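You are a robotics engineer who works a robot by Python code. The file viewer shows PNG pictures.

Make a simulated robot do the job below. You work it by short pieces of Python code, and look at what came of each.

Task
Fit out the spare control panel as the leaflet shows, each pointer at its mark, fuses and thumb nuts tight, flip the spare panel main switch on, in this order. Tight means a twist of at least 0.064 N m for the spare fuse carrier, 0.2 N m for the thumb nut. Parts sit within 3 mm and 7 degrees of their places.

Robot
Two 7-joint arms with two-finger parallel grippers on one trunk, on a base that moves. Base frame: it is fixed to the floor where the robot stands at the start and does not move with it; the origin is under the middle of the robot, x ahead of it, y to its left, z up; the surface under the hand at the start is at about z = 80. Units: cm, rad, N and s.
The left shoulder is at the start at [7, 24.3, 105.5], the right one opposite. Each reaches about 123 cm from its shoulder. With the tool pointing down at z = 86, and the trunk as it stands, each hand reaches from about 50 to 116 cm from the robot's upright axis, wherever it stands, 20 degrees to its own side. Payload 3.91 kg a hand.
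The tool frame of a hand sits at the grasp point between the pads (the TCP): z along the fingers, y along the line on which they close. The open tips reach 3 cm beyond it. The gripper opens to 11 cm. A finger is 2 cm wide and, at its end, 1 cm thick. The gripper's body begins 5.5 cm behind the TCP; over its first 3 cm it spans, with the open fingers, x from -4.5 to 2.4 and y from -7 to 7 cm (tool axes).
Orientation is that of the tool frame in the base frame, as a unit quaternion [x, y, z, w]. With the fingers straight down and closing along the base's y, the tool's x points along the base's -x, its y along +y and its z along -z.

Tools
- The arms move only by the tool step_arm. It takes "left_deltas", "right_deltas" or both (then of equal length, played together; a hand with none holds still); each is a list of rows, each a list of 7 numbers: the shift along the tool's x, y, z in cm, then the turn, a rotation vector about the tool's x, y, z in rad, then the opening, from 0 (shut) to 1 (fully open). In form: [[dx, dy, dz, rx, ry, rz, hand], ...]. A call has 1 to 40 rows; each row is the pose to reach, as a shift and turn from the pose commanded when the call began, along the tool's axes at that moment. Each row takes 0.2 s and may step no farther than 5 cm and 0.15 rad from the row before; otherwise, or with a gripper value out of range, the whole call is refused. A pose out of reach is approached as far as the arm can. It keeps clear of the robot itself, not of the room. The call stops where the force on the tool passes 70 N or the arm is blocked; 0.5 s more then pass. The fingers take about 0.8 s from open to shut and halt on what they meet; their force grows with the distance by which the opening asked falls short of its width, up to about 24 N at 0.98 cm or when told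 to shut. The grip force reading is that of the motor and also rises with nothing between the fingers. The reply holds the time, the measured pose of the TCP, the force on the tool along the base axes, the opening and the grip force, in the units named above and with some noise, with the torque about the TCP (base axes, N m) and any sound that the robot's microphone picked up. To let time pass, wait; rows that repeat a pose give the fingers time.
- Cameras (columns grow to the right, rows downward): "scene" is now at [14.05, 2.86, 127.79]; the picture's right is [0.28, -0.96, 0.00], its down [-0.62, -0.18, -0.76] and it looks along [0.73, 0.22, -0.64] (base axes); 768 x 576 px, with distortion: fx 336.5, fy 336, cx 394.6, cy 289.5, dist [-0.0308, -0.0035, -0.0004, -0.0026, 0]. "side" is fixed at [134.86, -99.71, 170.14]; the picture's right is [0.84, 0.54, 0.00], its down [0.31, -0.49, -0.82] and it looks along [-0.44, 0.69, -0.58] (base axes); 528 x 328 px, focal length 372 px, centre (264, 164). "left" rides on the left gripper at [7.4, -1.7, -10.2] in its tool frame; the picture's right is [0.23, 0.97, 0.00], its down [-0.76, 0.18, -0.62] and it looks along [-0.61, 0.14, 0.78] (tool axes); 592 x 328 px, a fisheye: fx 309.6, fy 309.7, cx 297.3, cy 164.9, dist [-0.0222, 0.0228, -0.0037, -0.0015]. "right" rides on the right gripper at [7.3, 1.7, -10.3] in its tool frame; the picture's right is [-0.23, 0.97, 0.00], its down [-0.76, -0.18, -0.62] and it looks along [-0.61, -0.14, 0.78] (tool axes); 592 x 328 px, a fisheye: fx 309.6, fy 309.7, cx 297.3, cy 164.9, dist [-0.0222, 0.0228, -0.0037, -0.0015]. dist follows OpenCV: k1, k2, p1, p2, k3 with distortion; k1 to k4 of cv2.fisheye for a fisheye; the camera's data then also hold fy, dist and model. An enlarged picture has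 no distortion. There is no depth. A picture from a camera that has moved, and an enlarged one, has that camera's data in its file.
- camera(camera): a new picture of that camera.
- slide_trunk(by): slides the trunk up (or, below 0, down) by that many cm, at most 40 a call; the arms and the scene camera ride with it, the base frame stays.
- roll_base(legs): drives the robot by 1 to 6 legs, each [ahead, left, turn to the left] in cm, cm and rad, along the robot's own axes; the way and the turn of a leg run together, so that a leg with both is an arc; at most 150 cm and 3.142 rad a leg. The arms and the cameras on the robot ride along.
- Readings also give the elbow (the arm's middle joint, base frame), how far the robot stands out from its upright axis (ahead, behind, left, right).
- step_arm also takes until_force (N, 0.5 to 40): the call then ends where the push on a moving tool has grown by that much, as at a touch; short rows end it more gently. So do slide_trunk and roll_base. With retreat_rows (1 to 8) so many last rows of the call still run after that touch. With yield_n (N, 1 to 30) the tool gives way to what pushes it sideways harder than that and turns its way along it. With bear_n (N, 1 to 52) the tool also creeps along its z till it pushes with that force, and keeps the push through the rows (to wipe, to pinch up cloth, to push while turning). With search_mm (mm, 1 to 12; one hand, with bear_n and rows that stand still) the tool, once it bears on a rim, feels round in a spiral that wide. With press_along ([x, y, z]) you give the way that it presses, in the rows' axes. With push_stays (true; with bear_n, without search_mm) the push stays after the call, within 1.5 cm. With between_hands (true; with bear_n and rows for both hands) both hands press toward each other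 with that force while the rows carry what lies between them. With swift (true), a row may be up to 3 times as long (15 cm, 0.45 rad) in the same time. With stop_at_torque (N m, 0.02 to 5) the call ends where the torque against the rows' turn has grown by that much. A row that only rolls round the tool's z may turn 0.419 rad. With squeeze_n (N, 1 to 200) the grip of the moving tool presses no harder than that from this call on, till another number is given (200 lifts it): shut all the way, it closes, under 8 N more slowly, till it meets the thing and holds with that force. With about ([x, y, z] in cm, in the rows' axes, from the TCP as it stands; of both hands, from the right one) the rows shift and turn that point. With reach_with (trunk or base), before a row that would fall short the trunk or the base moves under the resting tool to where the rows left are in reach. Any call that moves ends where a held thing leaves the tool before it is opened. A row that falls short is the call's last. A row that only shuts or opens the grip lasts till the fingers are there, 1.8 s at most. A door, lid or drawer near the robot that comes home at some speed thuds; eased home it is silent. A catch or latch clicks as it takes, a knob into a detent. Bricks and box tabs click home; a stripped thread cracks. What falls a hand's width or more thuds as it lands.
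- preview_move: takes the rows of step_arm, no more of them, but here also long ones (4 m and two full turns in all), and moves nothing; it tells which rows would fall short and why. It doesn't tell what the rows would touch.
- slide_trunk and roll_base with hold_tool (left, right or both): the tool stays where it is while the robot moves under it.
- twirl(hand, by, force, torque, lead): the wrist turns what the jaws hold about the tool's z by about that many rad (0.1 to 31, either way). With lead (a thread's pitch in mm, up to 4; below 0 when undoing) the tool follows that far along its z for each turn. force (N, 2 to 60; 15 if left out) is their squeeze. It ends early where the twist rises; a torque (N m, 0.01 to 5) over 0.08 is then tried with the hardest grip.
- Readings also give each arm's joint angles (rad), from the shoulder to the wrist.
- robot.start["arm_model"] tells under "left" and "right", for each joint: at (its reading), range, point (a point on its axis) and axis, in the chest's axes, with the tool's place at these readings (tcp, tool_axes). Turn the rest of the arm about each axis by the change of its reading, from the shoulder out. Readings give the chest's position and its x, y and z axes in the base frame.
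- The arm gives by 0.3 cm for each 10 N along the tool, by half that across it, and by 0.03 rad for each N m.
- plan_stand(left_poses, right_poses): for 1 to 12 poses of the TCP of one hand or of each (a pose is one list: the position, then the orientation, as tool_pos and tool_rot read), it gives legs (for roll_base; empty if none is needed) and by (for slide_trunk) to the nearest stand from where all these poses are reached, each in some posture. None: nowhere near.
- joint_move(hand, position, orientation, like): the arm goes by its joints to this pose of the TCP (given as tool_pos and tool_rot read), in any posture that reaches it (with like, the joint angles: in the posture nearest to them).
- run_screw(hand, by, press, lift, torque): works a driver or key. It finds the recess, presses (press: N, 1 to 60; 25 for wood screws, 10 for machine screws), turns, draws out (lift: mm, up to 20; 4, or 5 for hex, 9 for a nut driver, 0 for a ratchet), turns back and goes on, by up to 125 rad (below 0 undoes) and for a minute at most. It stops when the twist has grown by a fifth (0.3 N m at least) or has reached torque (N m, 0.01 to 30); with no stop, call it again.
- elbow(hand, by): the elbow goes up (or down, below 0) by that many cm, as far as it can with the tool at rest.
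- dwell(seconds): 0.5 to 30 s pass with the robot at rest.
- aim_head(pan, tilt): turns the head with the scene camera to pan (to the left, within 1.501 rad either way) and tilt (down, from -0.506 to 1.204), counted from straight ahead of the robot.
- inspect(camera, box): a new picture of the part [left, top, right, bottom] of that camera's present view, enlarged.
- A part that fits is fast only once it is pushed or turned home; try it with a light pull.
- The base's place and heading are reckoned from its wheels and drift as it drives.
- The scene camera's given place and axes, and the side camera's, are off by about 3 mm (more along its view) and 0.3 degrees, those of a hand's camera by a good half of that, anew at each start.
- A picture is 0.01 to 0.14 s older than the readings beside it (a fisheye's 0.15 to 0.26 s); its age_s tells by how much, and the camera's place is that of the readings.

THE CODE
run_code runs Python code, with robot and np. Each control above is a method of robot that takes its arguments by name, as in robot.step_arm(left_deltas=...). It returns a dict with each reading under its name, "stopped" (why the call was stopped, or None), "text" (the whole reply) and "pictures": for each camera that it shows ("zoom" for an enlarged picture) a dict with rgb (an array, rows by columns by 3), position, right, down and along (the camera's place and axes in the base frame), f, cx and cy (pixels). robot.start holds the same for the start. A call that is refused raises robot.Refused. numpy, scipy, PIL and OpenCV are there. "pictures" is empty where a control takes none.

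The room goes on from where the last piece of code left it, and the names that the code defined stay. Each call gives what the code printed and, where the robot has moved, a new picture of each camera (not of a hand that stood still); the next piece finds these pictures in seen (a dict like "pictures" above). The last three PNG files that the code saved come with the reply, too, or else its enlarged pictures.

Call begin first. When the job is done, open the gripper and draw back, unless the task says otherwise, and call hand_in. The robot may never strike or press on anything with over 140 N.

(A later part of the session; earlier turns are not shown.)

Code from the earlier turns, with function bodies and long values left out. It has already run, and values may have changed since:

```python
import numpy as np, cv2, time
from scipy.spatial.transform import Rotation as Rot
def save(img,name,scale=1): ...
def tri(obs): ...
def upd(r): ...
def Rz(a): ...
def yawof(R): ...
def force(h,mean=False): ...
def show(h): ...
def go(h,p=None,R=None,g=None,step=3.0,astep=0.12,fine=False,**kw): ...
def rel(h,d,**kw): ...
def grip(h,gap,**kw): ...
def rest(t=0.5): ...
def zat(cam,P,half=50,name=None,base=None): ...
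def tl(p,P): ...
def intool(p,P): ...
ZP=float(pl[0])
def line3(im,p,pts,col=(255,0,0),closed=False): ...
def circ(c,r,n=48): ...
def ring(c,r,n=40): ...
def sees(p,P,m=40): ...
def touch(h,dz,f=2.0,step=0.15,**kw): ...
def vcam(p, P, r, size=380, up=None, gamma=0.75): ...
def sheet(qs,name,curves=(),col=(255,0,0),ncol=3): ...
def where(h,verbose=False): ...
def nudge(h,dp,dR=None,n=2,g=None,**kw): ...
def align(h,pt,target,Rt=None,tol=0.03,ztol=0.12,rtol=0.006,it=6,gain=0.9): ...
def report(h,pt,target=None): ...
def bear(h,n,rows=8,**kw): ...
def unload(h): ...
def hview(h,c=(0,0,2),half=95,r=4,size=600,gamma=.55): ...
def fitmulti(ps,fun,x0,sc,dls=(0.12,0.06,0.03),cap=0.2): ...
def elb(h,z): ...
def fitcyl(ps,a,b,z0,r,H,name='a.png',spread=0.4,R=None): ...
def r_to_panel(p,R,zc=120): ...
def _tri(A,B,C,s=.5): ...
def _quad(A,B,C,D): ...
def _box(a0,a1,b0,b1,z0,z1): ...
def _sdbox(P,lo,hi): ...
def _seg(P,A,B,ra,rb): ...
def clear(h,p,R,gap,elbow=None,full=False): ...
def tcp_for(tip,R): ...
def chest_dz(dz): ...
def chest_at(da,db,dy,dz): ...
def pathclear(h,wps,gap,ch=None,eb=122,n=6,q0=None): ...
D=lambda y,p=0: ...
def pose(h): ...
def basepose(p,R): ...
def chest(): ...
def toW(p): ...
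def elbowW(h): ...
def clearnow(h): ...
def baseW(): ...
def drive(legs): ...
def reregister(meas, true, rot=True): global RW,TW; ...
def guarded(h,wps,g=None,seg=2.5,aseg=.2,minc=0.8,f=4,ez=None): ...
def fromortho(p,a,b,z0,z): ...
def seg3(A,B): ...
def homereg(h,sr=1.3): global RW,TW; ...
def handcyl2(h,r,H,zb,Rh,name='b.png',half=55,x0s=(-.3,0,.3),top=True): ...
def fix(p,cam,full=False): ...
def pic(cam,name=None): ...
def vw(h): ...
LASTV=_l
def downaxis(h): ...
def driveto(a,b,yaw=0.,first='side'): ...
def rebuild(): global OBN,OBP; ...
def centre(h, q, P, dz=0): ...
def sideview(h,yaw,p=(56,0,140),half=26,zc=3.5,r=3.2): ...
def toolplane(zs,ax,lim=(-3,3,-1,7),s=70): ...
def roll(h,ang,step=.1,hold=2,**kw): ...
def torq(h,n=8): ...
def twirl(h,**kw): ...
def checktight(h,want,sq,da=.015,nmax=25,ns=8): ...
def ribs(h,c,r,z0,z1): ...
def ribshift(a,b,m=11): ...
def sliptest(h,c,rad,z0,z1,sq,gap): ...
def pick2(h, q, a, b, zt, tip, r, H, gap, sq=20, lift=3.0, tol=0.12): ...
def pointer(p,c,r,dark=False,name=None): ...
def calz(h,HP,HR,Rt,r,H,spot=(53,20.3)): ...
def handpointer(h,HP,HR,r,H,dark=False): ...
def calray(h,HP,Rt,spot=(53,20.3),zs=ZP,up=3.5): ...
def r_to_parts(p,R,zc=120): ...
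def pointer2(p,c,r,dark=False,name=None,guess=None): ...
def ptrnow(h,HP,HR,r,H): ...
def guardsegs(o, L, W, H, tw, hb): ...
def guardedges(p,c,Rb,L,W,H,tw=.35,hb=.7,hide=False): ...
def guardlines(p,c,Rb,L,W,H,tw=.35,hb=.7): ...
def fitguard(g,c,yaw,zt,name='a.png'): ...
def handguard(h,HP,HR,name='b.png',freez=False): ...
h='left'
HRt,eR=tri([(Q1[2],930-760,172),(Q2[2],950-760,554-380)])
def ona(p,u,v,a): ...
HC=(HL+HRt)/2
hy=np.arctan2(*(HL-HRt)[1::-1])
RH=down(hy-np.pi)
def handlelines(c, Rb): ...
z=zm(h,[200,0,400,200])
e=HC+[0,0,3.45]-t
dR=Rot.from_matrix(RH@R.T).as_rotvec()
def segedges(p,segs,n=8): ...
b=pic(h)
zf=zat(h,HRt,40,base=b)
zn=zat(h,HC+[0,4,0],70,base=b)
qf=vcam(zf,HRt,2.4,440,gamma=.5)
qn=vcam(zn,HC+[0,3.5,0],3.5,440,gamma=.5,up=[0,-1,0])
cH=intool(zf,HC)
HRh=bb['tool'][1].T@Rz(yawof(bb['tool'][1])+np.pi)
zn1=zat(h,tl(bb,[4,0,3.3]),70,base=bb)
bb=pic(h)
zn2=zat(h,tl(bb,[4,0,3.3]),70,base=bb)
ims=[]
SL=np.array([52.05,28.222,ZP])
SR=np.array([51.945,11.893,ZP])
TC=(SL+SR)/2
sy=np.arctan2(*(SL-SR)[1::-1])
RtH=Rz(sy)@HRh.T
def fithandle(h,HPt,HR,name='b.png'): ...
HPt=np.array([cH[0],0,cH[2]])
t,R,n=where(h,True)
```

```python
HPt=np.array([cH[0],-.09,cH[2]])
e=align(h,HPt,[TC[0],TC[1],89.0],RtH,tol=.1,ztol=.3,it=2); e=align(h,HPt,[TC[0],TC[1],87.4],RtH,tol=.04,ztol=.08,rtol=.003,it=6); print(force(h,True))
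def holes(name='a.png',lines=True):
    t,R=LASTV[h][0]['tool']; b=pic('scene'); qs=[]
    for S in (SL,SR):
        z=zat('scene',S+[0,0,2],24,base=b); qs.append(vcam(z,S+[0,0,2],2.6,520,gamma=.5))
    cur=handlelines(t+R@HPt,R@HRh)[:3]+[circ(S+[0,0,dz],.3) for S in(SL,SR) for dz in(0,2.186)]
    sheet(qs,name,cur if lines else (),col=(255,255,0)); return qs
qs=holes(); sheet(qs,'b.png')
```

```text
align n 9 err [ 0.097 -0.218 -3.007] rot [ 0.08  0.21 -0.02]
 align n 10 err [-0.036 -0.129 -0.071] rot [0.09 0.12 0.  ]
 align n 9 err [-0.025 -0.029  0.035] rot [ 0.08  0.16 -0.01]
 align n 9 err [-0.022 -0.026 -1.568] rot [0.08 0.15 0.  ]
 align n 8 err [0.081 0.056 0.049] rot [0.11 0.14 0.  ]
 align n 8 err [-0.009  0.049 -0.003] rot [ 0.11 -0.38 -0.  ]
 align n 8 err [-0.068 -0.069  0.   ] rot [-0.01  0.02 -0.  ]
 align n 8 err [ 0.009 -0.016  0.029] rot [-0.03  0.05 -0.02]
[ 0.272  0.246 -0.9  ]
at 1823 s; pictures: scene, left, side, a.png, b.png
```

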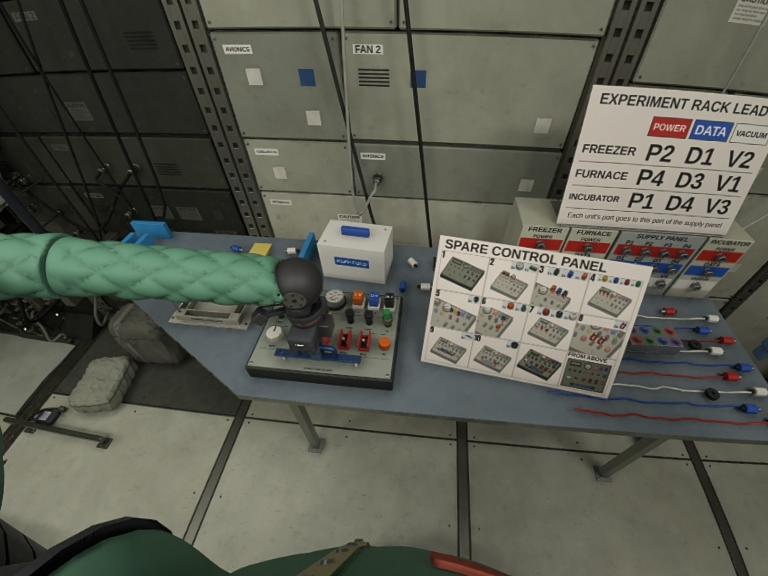

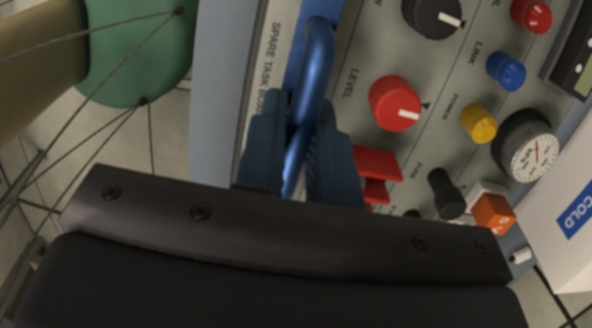

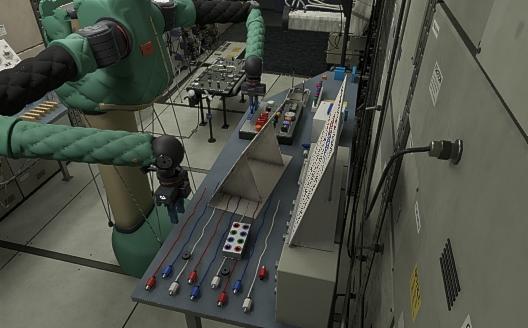

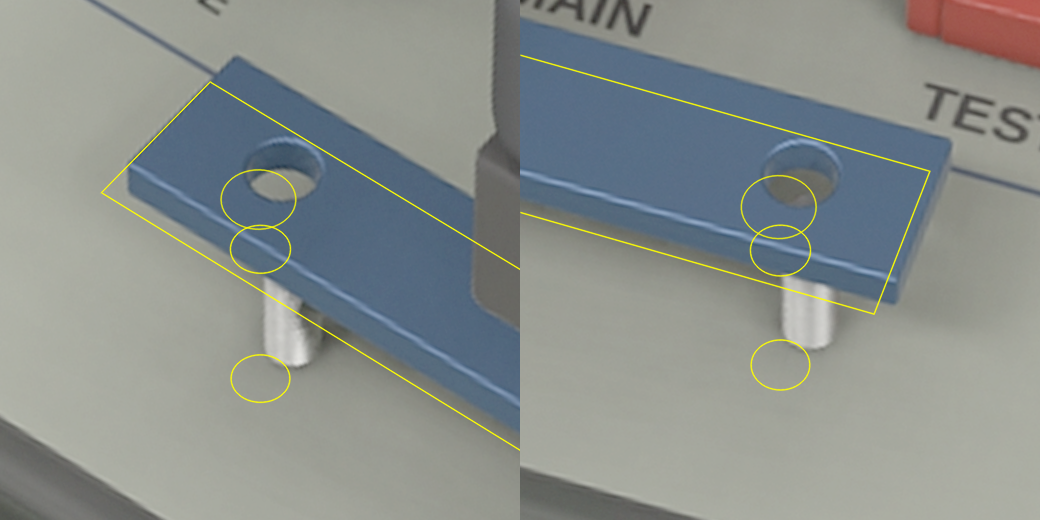

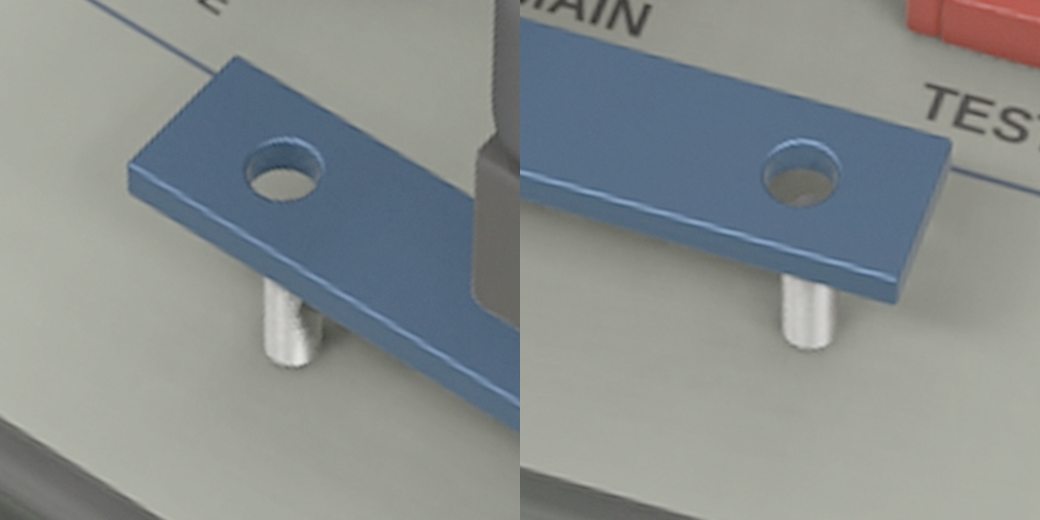

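```python
HPt=HPt+RtH.T@np.array([-.03,.05,0])
e=align(h,HPt,[TC[0],TC[1],87.3],RtH,tol=.035,ztol=.1,rtol=.003,it=4)
rr=touch(h,1.4,2.5,.06); P=report(h,HPt,[TC[0],TC[1],ZP+.5]); qs=holes('a.png',False)
```

```text
align n 8 err [ 0.037 -0.066 -0.073] rot [-0.03  0.06 -0.01]
 align n 8 err [-0.052  0.021 -0.029] rot [-0.01  0.03 -0.  ]
 align n 7 err [ 0.066 -0.071  0.018] rot [-0.02 -0.01  0.01]
 align n 8 err [ 0.073  0.026 -0.024] rot [-0.    0.05 -0.  ]
 align n 8 err [-0.008  0.011 -0.076] rot [ 0.    0.04 -0.  ]
  note: stopped in row 15 (left hand): the force on the tool changed by as much as was asked; the commanded pose now lies on the row's line, as far along as the tool got
 part [52.063 20.025 86.625] off [ 0.065 -0.032  1.751] n 7 F [ 0.3 -0.4 -0.7] T [-0.01  0.    0.01] gap 1.09
at 1832 s; pictures: scene, left, side, a.png
```

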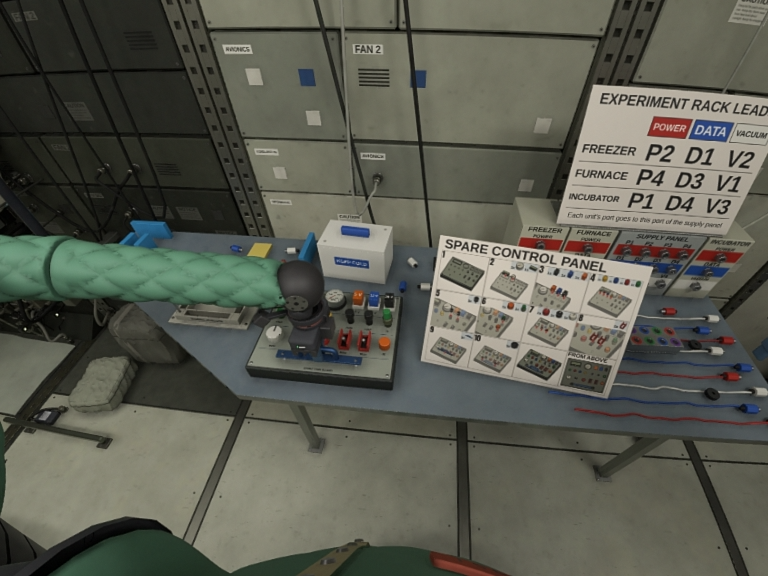

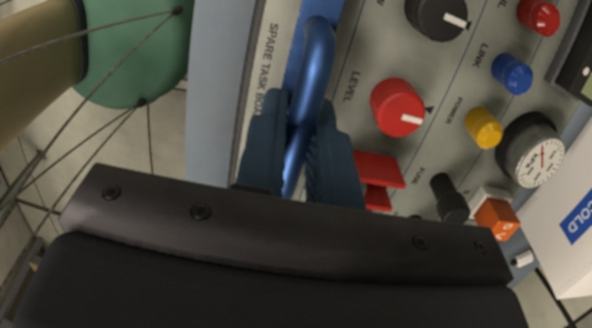

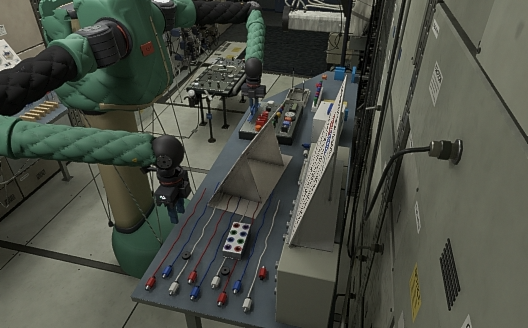

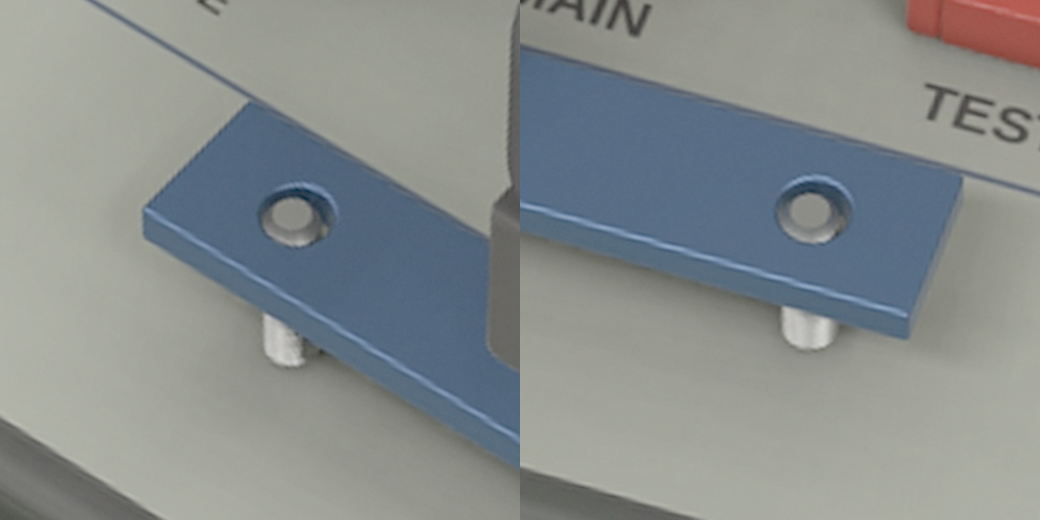

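```python
TH_=np.array([TC[0],TC[1],ZP+.5])
for i in range(5):
    e=TH_-P; nudge(h,[e[0]*.8,e[1]*.8,0]); rr=touch(h,P[2]-TH_[2]+.35,3.5,.07); P=report(h,HPt,TH_)
    if P[2]-TH_[2]<.25: break
qs=holes('a.png',False)
```

```text
note: stopped in row 27 (left hand): the force on the tool changed by as much as was asked; the commanded pose now lies on the row's line, as far along as the tool got
 part [51.985 20.121 85.012] off [-0.012  0.064  0.137] n 7 F [ 0.1 -0.3 -0.5] T [-0.02  0.03 -0.01] gap 1.09
at 1839 s; pictures: scene, left, side, a.png
```

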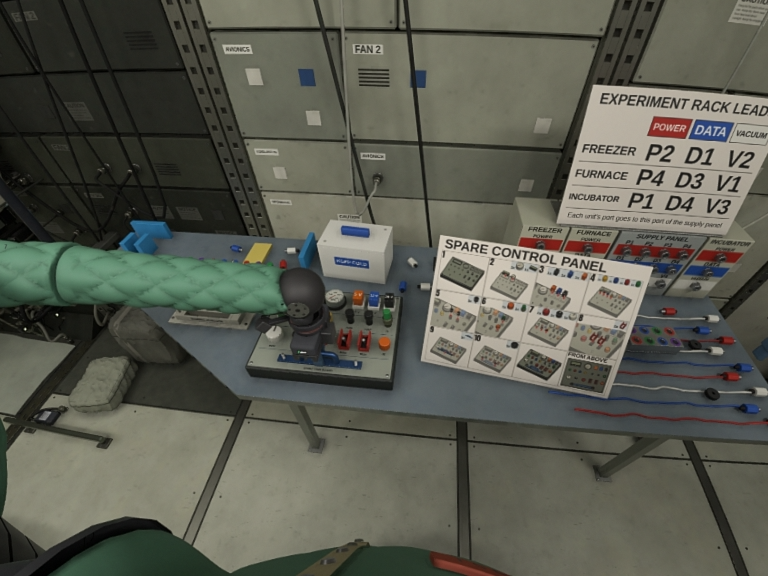

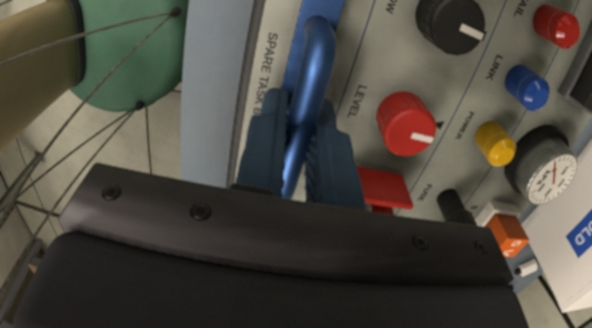

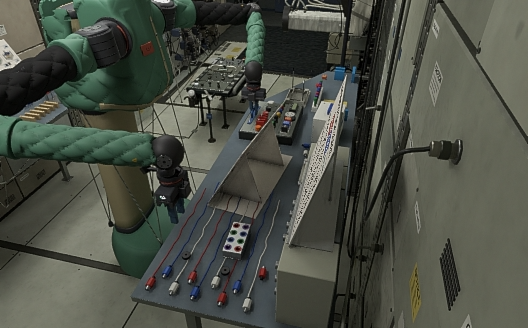

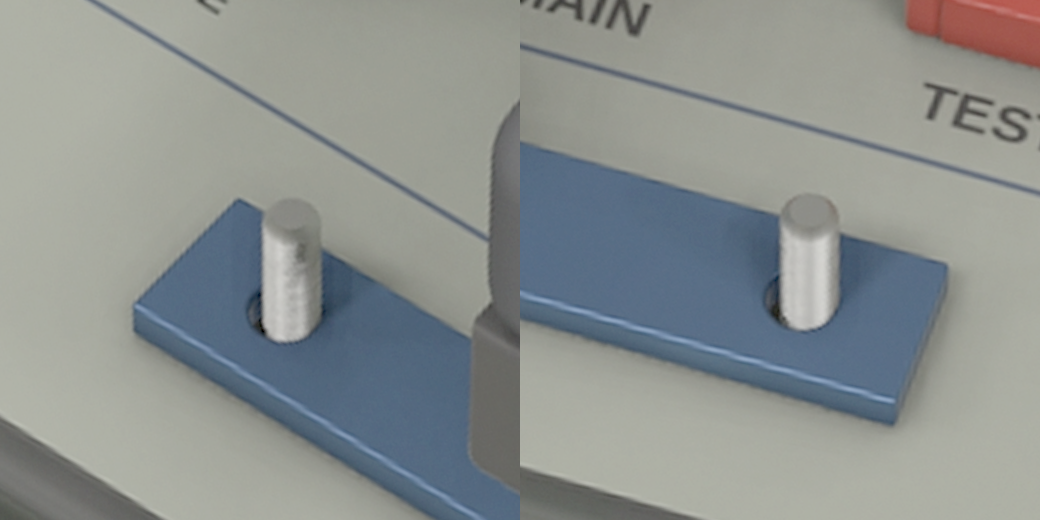

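```python
nudge(h,[0.0,-.06,0]); P=report(h,HPt,TH_); r=bear(h,10,rows=10); P=report(h,HPt,TH_); qs=holes('a.png',False); show(h)
```

```text
part [51.987 20.122 85.013] off [-0.011  0.064  0.138] n 7 F [-0.2 -0.3 -0.8] T [-0.01  0.   -0.03] gap 1.09
  bear: 
 part [51.959 20.019 84.986] off [-0.039 -0.038  0.111] n 7 F [-0.9  1.4  8.7] T [-0.09  0.01 -0.04] gap 1.09
left p [52.06 19.73 88.21] yaw -90.5 zax [ 0.002  0.001 -1.   ] F [-0.7  1.5  8.3] T [-0.09  0.01 -0.04] gap 1.09 gf 24.2 elb [ 39.  67. 120.] q [ 1.34  1.   -1.82  2.3   1.17 -1.33 -0.21] stop None
at 1843 s; pictures: scene, side, a.png
```

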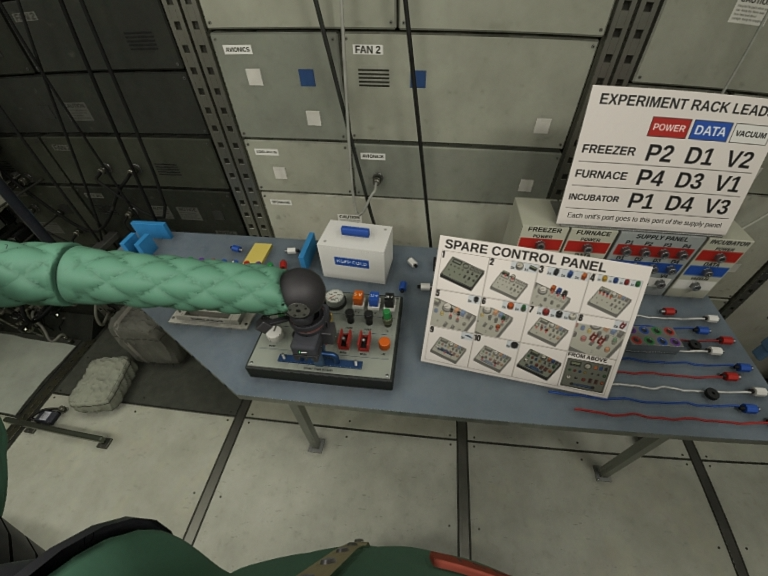

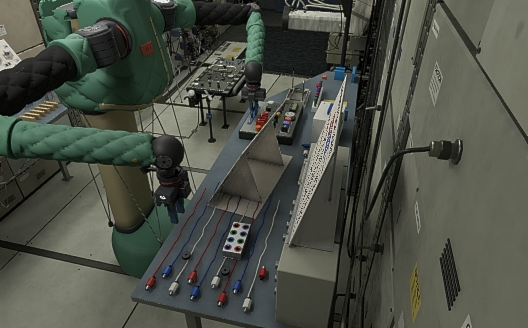

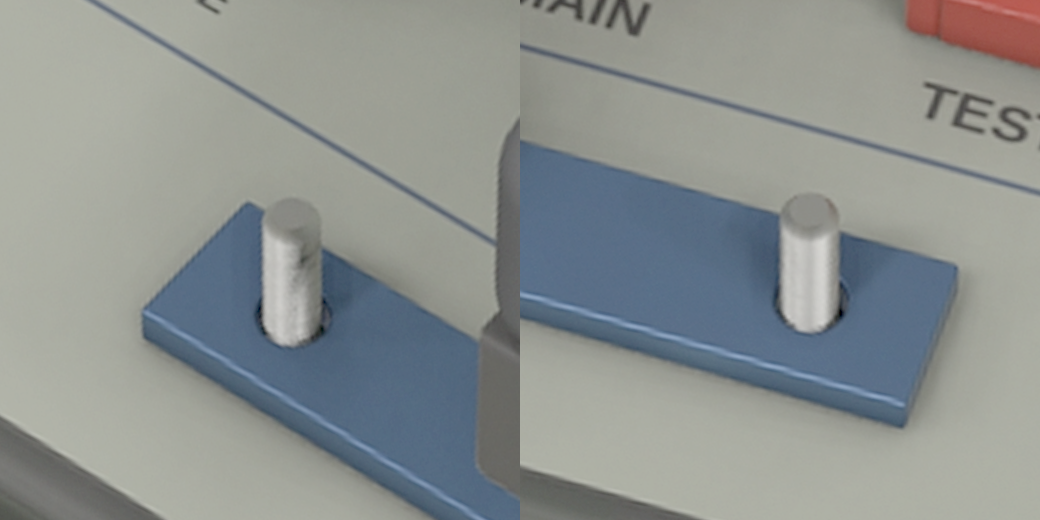

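```python
r=bear(h,22,rows=10); P=report(h,HPt,TH_); unload(h); P=report(h,HPt,TH_)
grip(h,3.2); rel(h,[0,0,6],step=.8); rest(.5); t,R,n=where(h); VH=LASTV[h]
b=pic('scene'); qs=[vcam(zat('scene',S+[0,0,1],24,base=b),S+[0,0,1],2.6,520,gamma=.5) for S in(SL,SR)]; sheet(qs,'a.png')
go(h,[52,22,104]); go(h,[62,58,116],D(0)); elb(h,128); show(h)
```

```text
bear: 
 part [51.964 20.005 84.749] off [-0.033 -0.053 -0.125] n 7 F [-2.2 -0.5 21.4] T [0.15 0.06 0.04] gap 1.09
 part [51.956 20.034 84.75 ] off [-0.041 -0.024 -0.124] n 7 F [-0.2 -0.7  0.4] T [-0.1  -0.01 -0.04] gap 1.09
left p [ 61.71  58.06 115.91] yaw -0.3 zax [-0.003 -0.004 -1.   ] F [-0.3 -0.2  0.5] T [-0.01 -0.02  0.01] gap 3.19 gf 0.1 elb [ 15.  77. 129.] q [ 1.63  1.49 -1.52  1.94  1.62 -1.68  0.45] stop None
at 1858 s; pictures: scene, left, side, a.png
```

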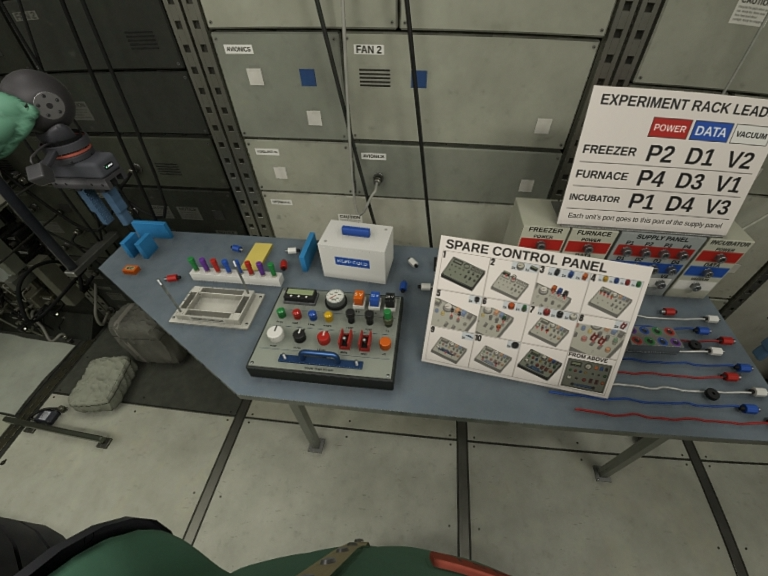

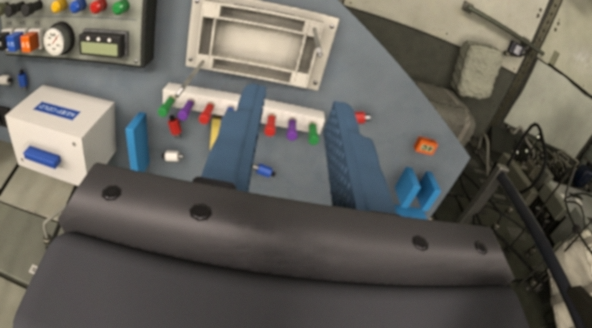

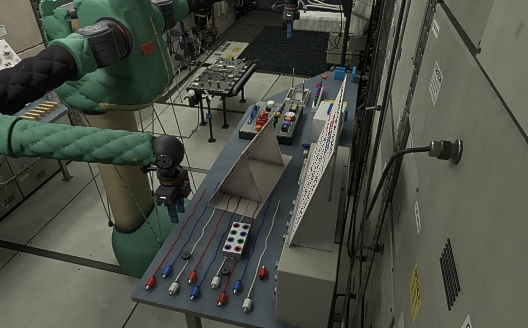

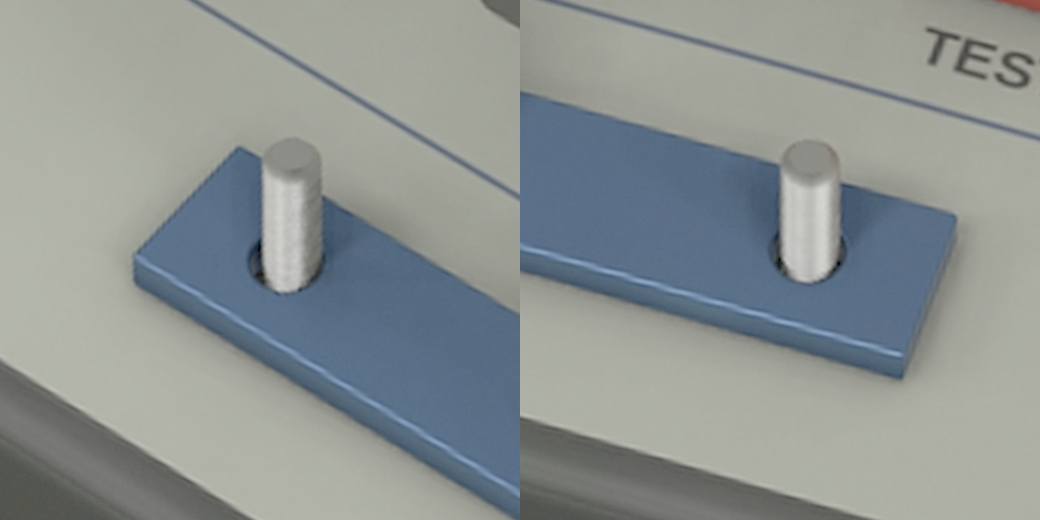

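```python
h='right'; grip(h,4.0)
ok=guarded(h,[([54.5,-68.3,88.5],D(0))],seg=4,aseg=.5); rest(.6); b=pic(h); u0=zat(h,[53.6,-68.3,80.7],45,base=b)
xn0=fitcyl([u0],53.6,-68.3,80.15,1.35,1.1,name='a.png')
ok=guarded(h,[([53.6,-68.3,88],D(90))],seg=4,aseg=.5); rest(.6); b=pic(h); u=zat(h,[53.6,-68.3,80.7],45,base=b)
xn=fitcyl([u],xn0[0],xn0[1],80.15,1.35,1.1,name='b.png'); show(h)
```

```text
at [ 54.5 -68.3  88.5] elbow [  9. -80. 127.] [(9.1, 'fingers', 'block'), (11.6, 'sidebox', 'block'), (12.5, 'body', 'block')]
 cyl [ 53.859 -68.245   1.406   0.801] score 0.89
 at [ 53.6 -68.2  88.1] elbow [  9. -80. 127.] [(8.0, 'fingers', 'block'), (10.9, 'body', 'block'), (12.2, 'sidebox', 'block')]
 cyl [ 53.646 -67.915   1.477   0.507] score 0.92
right p [ 53.59 -68.21  88.06] yaw 89.9 zax [-0.001  0.002 -1.   ] F [ 0.2 -1.   0.1] T [ 0.01 -0.01 -0.01] gap 3.95 gf 0.1 elb [  9. -80. 127.] q [ 1.42  1.6  -1.85  1.9   1.43 -1.16 -1.24] stop None
at 1874 s; pictures: scene, right, side, a.png, b.png
```

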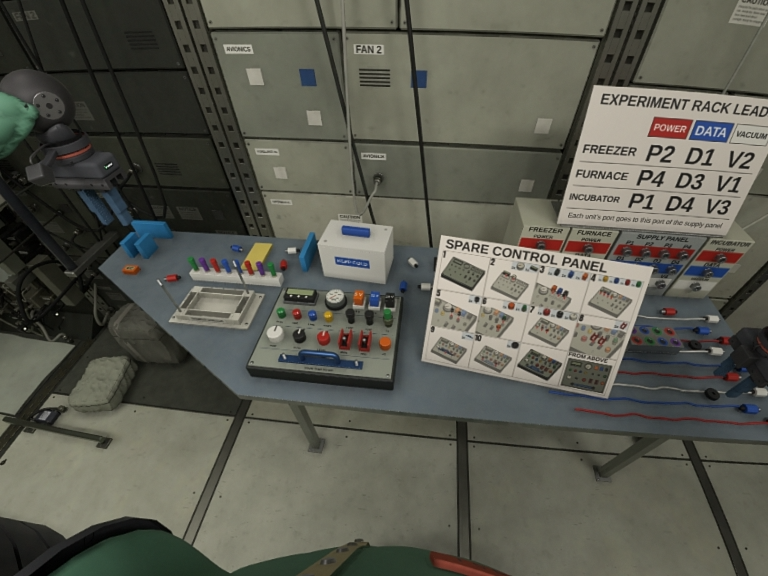

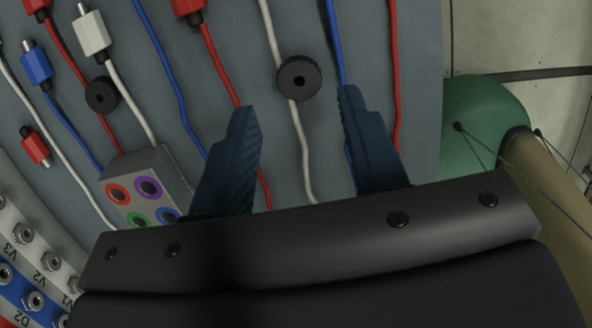

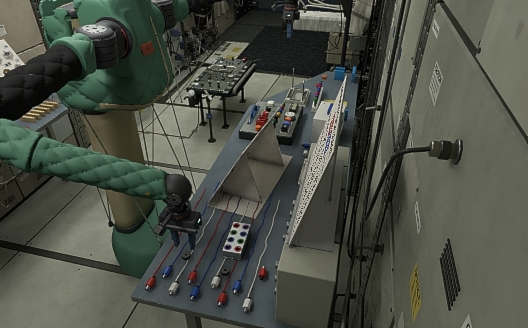

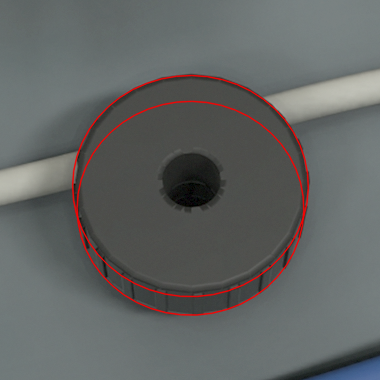

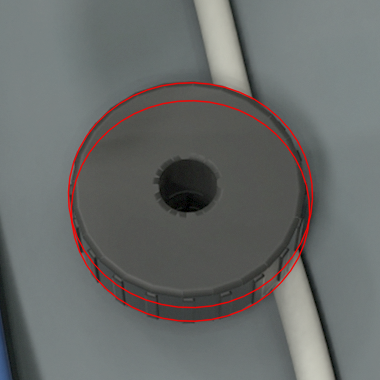

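```python
qa=vcam(u0,[xn0[0],xn0[1],80.15+xn0[3]/2],max(2.2,1.7*xn0[2]),380); qb=vcam(u,[xn[0],xn[1],80.15+xn[3]/2],max(2.2,1.7*xn[2]),380)
Ntop,e_=tri([(qa,191,180),(qb,188,186)]); print(Ntop.round(3),e_)
ok=guarded(h,[([48,-68.3,88],D(0)),([46.5,-68.2,85.5],D(0))],seg=4,aseg=.5); rest(.6); b=pic(h); u2=zat(h,Ntop-[0,0,.6],40,base=b)
q=vcam(u2,Ntop-[0,0,.6],2.2,560,gamma=.5); sheet([q],'a.png',[circ(Ntop,1.38),circ([Ntop[0],Ntop[1],80.15],1.38)],col=(255,255,0))
```

```text
[ 53.606 -68.238  81.434] [0.069, 0.069]
 at [ 48.  -68.4  87.9] elbow [  4. -80. 128.] [(15.3, 'sidebox', 'block'), (15.4, 'fingers', 'block'), (16.8, 'body', 'block')]
 at [ 46.5 -68.1  85.6] elbow [  3. -80. 128.] [(15.2, 'sidebox', 'block'), (16.9, 'fingers', 'block'), (17.0, 'body', 'block')]
at 1884 s; pictures: scene, right, side, a.png
```

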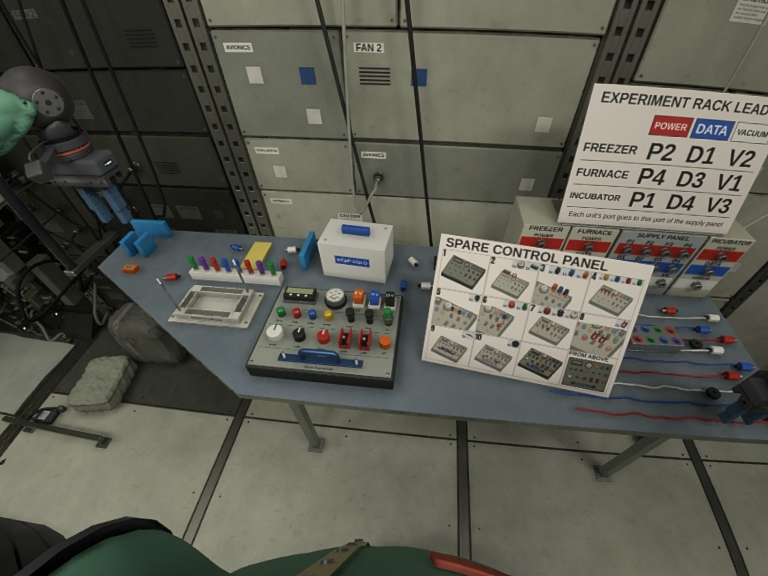

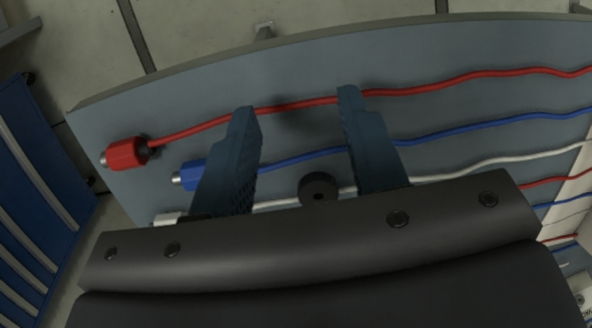

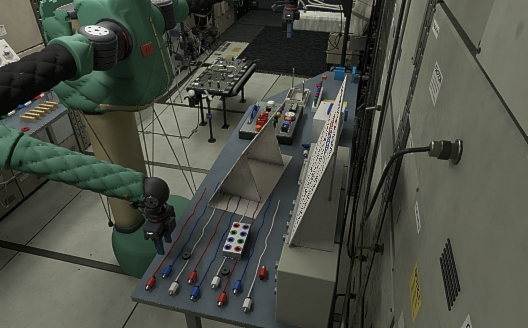

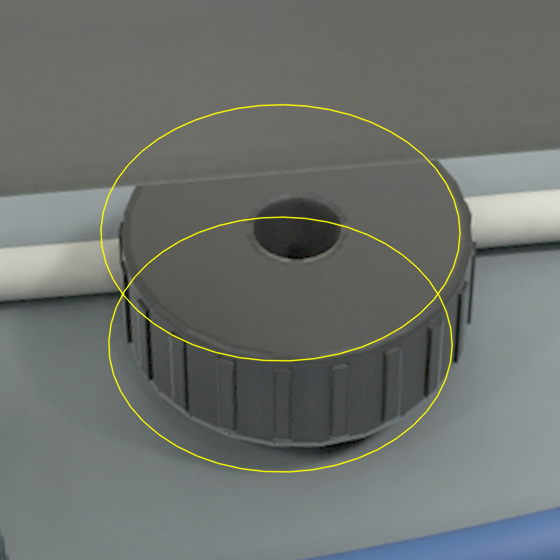

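```python
ok=guarded(h,[([48,-68.3,88],D(0)),([53.6,-68.3,87],D(0))],seg=4,aseg=.5); rest(.6); b=pic(h); u=zat(h,[53.6,-68.3,81],45,base=b)
xn=fitcyl([u],53.6,-68.3,80.5,1.36,.93,name='a.png',spread=.2)
res=pick2(h,u,xn[0],xn[1],80.5,0.12,xn[2],xn[3],3.9,sq=20)
HP,HR=res
```

```text
at [ 48.  -68.3  88. ] elbow [  4. -80. 128.] [(15.3, 'sidebox', 'block'), (15.4, 'fingers', 'block'), (16.8, 'body', 'block')]
 at [ 53.7 -68.5  87. ] elbow [  9. -80. 127.] [(9.7, 'fingers', 'block'), (10.8, 'sidebox', 'block'), (11.9, 'body', 'block')]
 cyl [ 53.607 -68.276   1.399   0.677] score 0.92
 before grip [ 0.07 -0.14  3.16] [1.38 0.73] 0.81
right p [ 53.65 -68.31  83.8 ] yaw 0.2 zax [ 0.004 -0.001 -1.   ] F [-0.5 -1.   1.9] T [-0.01 -0.05  0.01] gap 2.56 gf 18.1 elb [ 11. -79. 126.] q [ 1.25  1.57 -1.76  1.87  1.4  -1.08  0.34] stop None
 in hand bottom [-0.027  0.018  3.164] extra tilt -4.8 score 0.90
at 1901 s; pictures: scene, right, side, a.png, b.png
```

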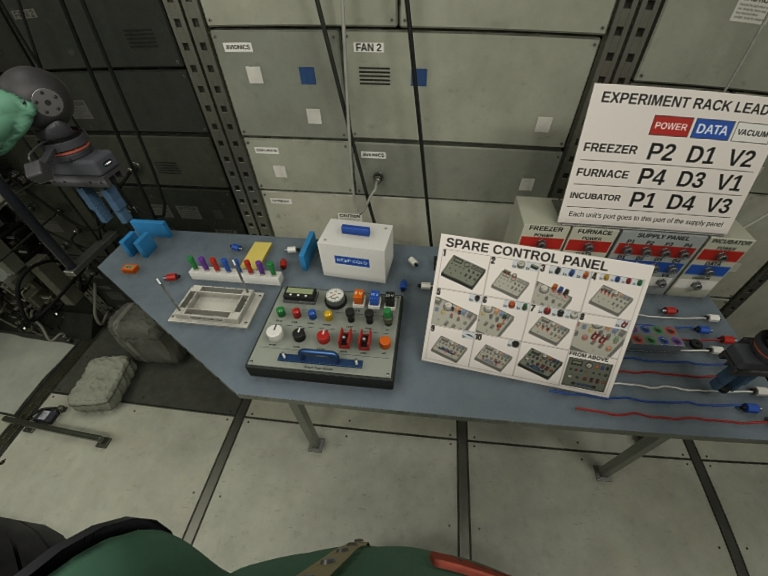

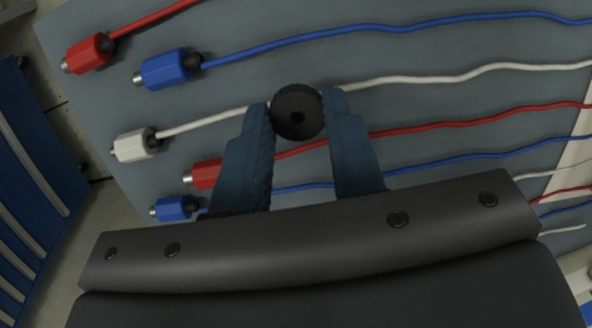

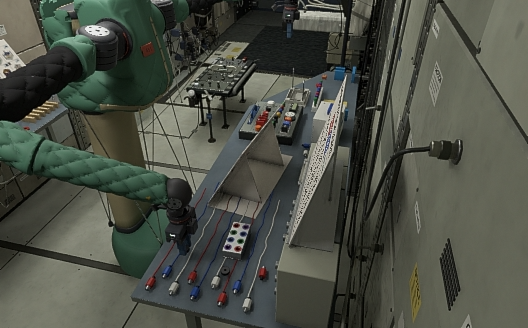

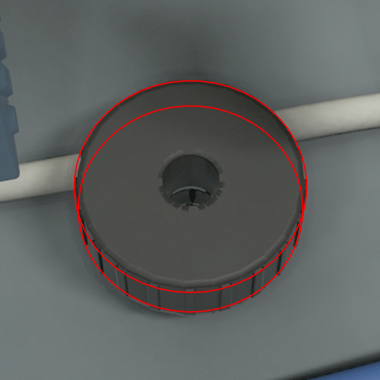

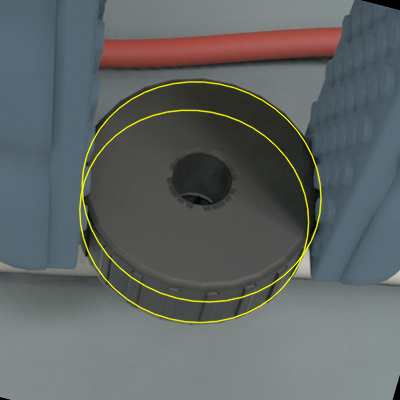

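```python
rel(h,[0,0,8]); go(h,[56,-66,122],D(0)); go(h,[56,-20,140],D(45)); upd(robot.aim_head(pan=0.2,tilt=0.25))
zA=sideview(h,90,(56,0,144),half=22,zc=3); zB=sideview(h,0,(56,0,144),half=22,zc=3)
print(intool(zA,zA['position']).round(1),intool(zB,zB['position']).round(1))
save(np.hstack([toolplane(zA,0,(-3,3,0,5),90),toolplane(zB,1,(-3,3,0,5),90)]),'a.png')
```

```text
[-1.  40.8 -9.8] [ 40.9   0.9 -10.1]
at 1917 s; pictures: scene, right, side, a.png
```

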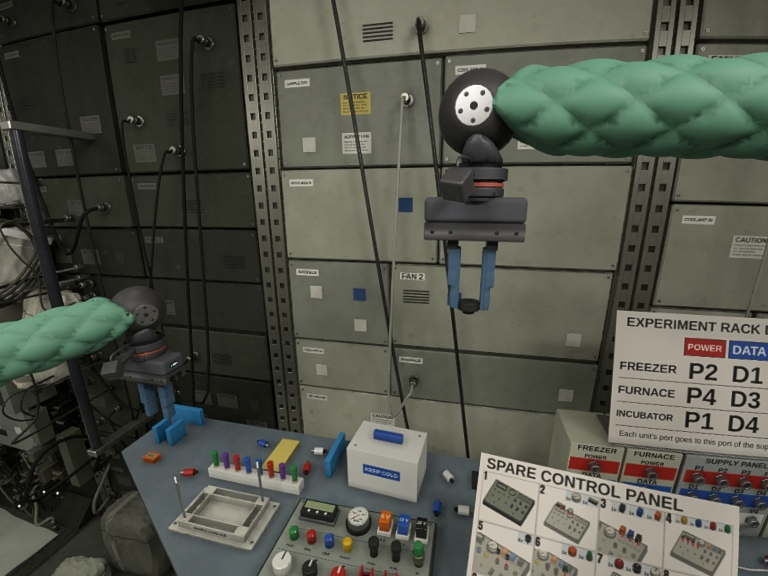

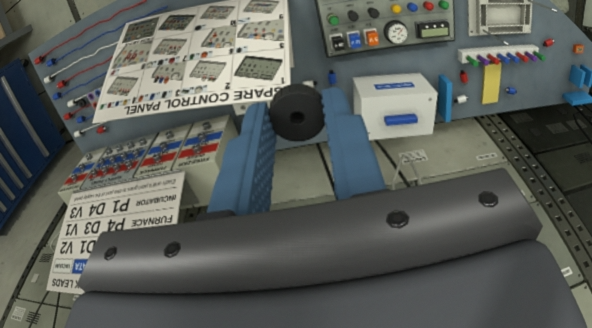

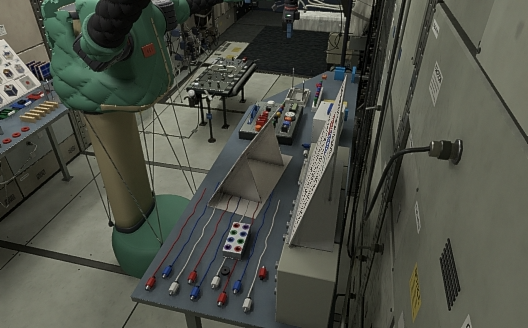

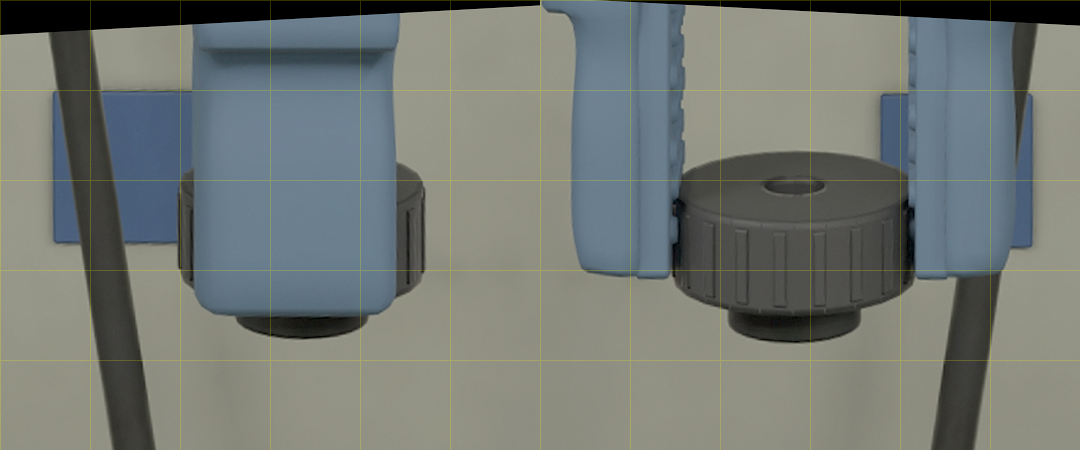

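```python
go(h,[55,8,125],D(45)); upd(robot.aim_head(pan=0.1,tilt=0.8)); go(h,[52,12,100],D(60)); elb(h,137); go(h,[52,11.9,92.5],D(60),step=1.5,until_force=4); rest(.6)
def handnut(h,zt=2.05,name='b.png',x0=0.05):
    b=pic(h); z=zat(h,tl(b,[0,0,zt+.3]),45,base=b); t,R=z['tool']
    def fun(p,x):
        c=t+R@[x[0],x[1],zt]; P1,N1=ring(c,x[2],30); o=p['position']; ph=np.arctan2(o[1]-c[1],o[0]-c[0])
        a=ph+np.pi+np.radians(np.linspace(-50,50,16)); n2=np.c_[np.cos(a),np.sin(a),0*a]; return np.r_[P1,c+x[3]*n2],np.r_[N1,n2]
    x,s=max((fitmulti([z],fun,[x0+dx,0.04,.35,1.31],[.08,.08,.02,.03],dls=(.1,.05,.03)) for dx in(-.15,0,.15)),key=lambda t:t[1]); print(' nut top',x.round(3),'score %.2f'%s)
    c=t+R@[x[0],x[1],zt]; sheet([vcam(z,c,2.0,440,up=-R[:,0],gamma=.5)],name,[circ(c,x[2]),circ(c,x[3]),circ(c-[0,0,1.0],1.33)],col=(255,255,0)); return np.array([x[0],x[1],zt])
NT=handnut(h); HPn=NT+HR@[0,0,-1.5]; print(HPn,(HR@[0,0,1]).round(3))
t,R,n=where(h,True); v=LASTV[h]
vv=[p for p in v if sees(p,SR+[0,0,1.5],30)]; print(len(vv))
sheet([vcam(v[0],SR+[0,0,1.5],2.2,440,gamma=.6)],'a.png',[circ(SR+[0,0,dz],.3) for dz in(.5,2.186)],col=(255,255,0))
```

```text
nut top [0.153 0.077 0.363 1.352] score 0.94
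[0.161 0.079 3.55 ] [-0.005 -0.001 -1.   ]
locate: n 6 rms 0.001 d [-0.099 -0.02  -0.325] [ 0.04 -0.03  0.05]
1
at 1928 s; pictures: scene, right, side, b.png, a.png
```

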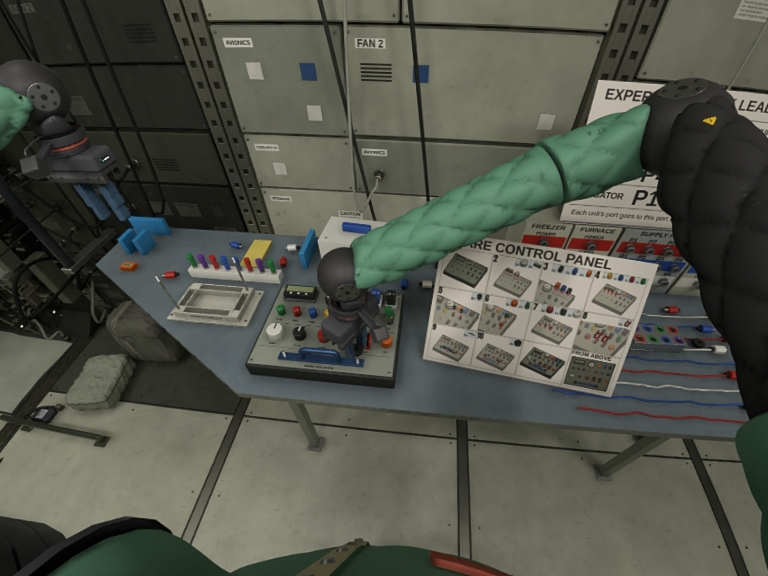

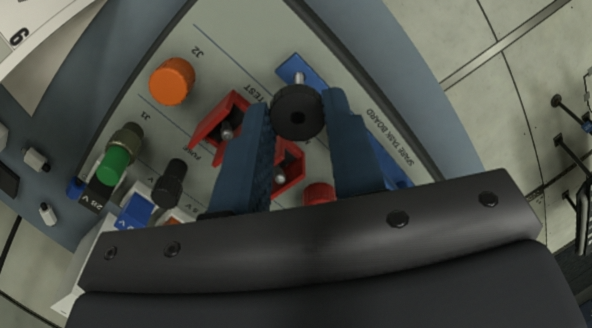

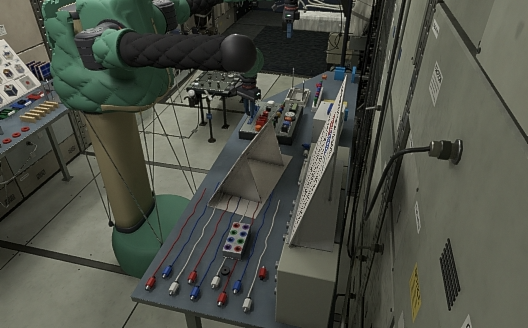

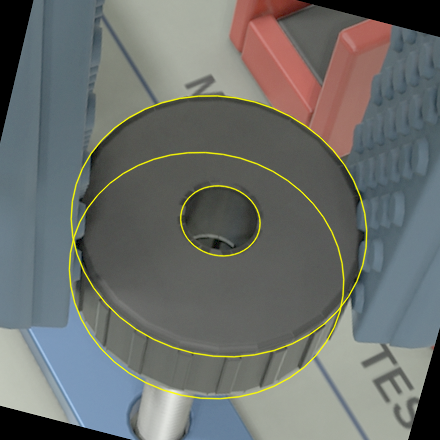

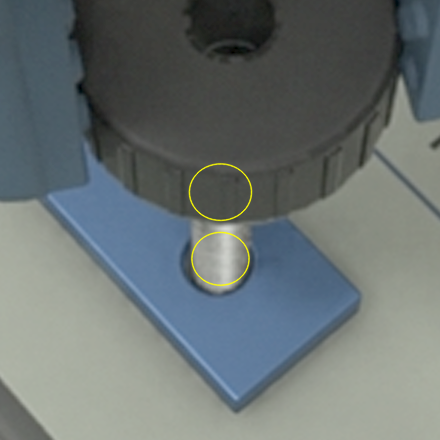

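```python
HPn=np.array([.14,.06,3.55]); S=SR; Rt=D(60)
e=align(h,HPn,[S[0],S[1],86.9],Rt,tol=.035,ztol=.1,it=6)
rr=touch(h,2.0,2.0,.06); P=report(h,HPn,[S[0],S[1],ZP+.5])
def nutviews(S,name='a.png'):
    b=pic('scene'); z=zat('scene',S+[0,0,2],24,base=b); q1=vcam(z,S+[0,0,2],2.8,480,gamma=.5)
    q2=hview(h,(0,0,2.6),50,2.4,480,.5); sheet([q1,q2],name)
nutviews(S)
```

```text
align n 6 err [ 0.022  0.189 -1.752] rot [-0.02  0.08 -0.06]
 align n 5 err [ 0.005  0.006 -0.007] rot [ 0.02  0.05 -0.03]
  note: stopped in row 27 (right hand): the force on the tool changed by as much as was asked; the commanded pose now lies on the row's line, as far along as the tool got
 part [51.958 11.917 85.506] off [0.013 0.024 0.631] n 5 F [-0.2 -0.2 -0.1] T [-0.01  0.01 -0.01] gap 2.53
at 1936 s; pictures: scene, right, side, a.png
```

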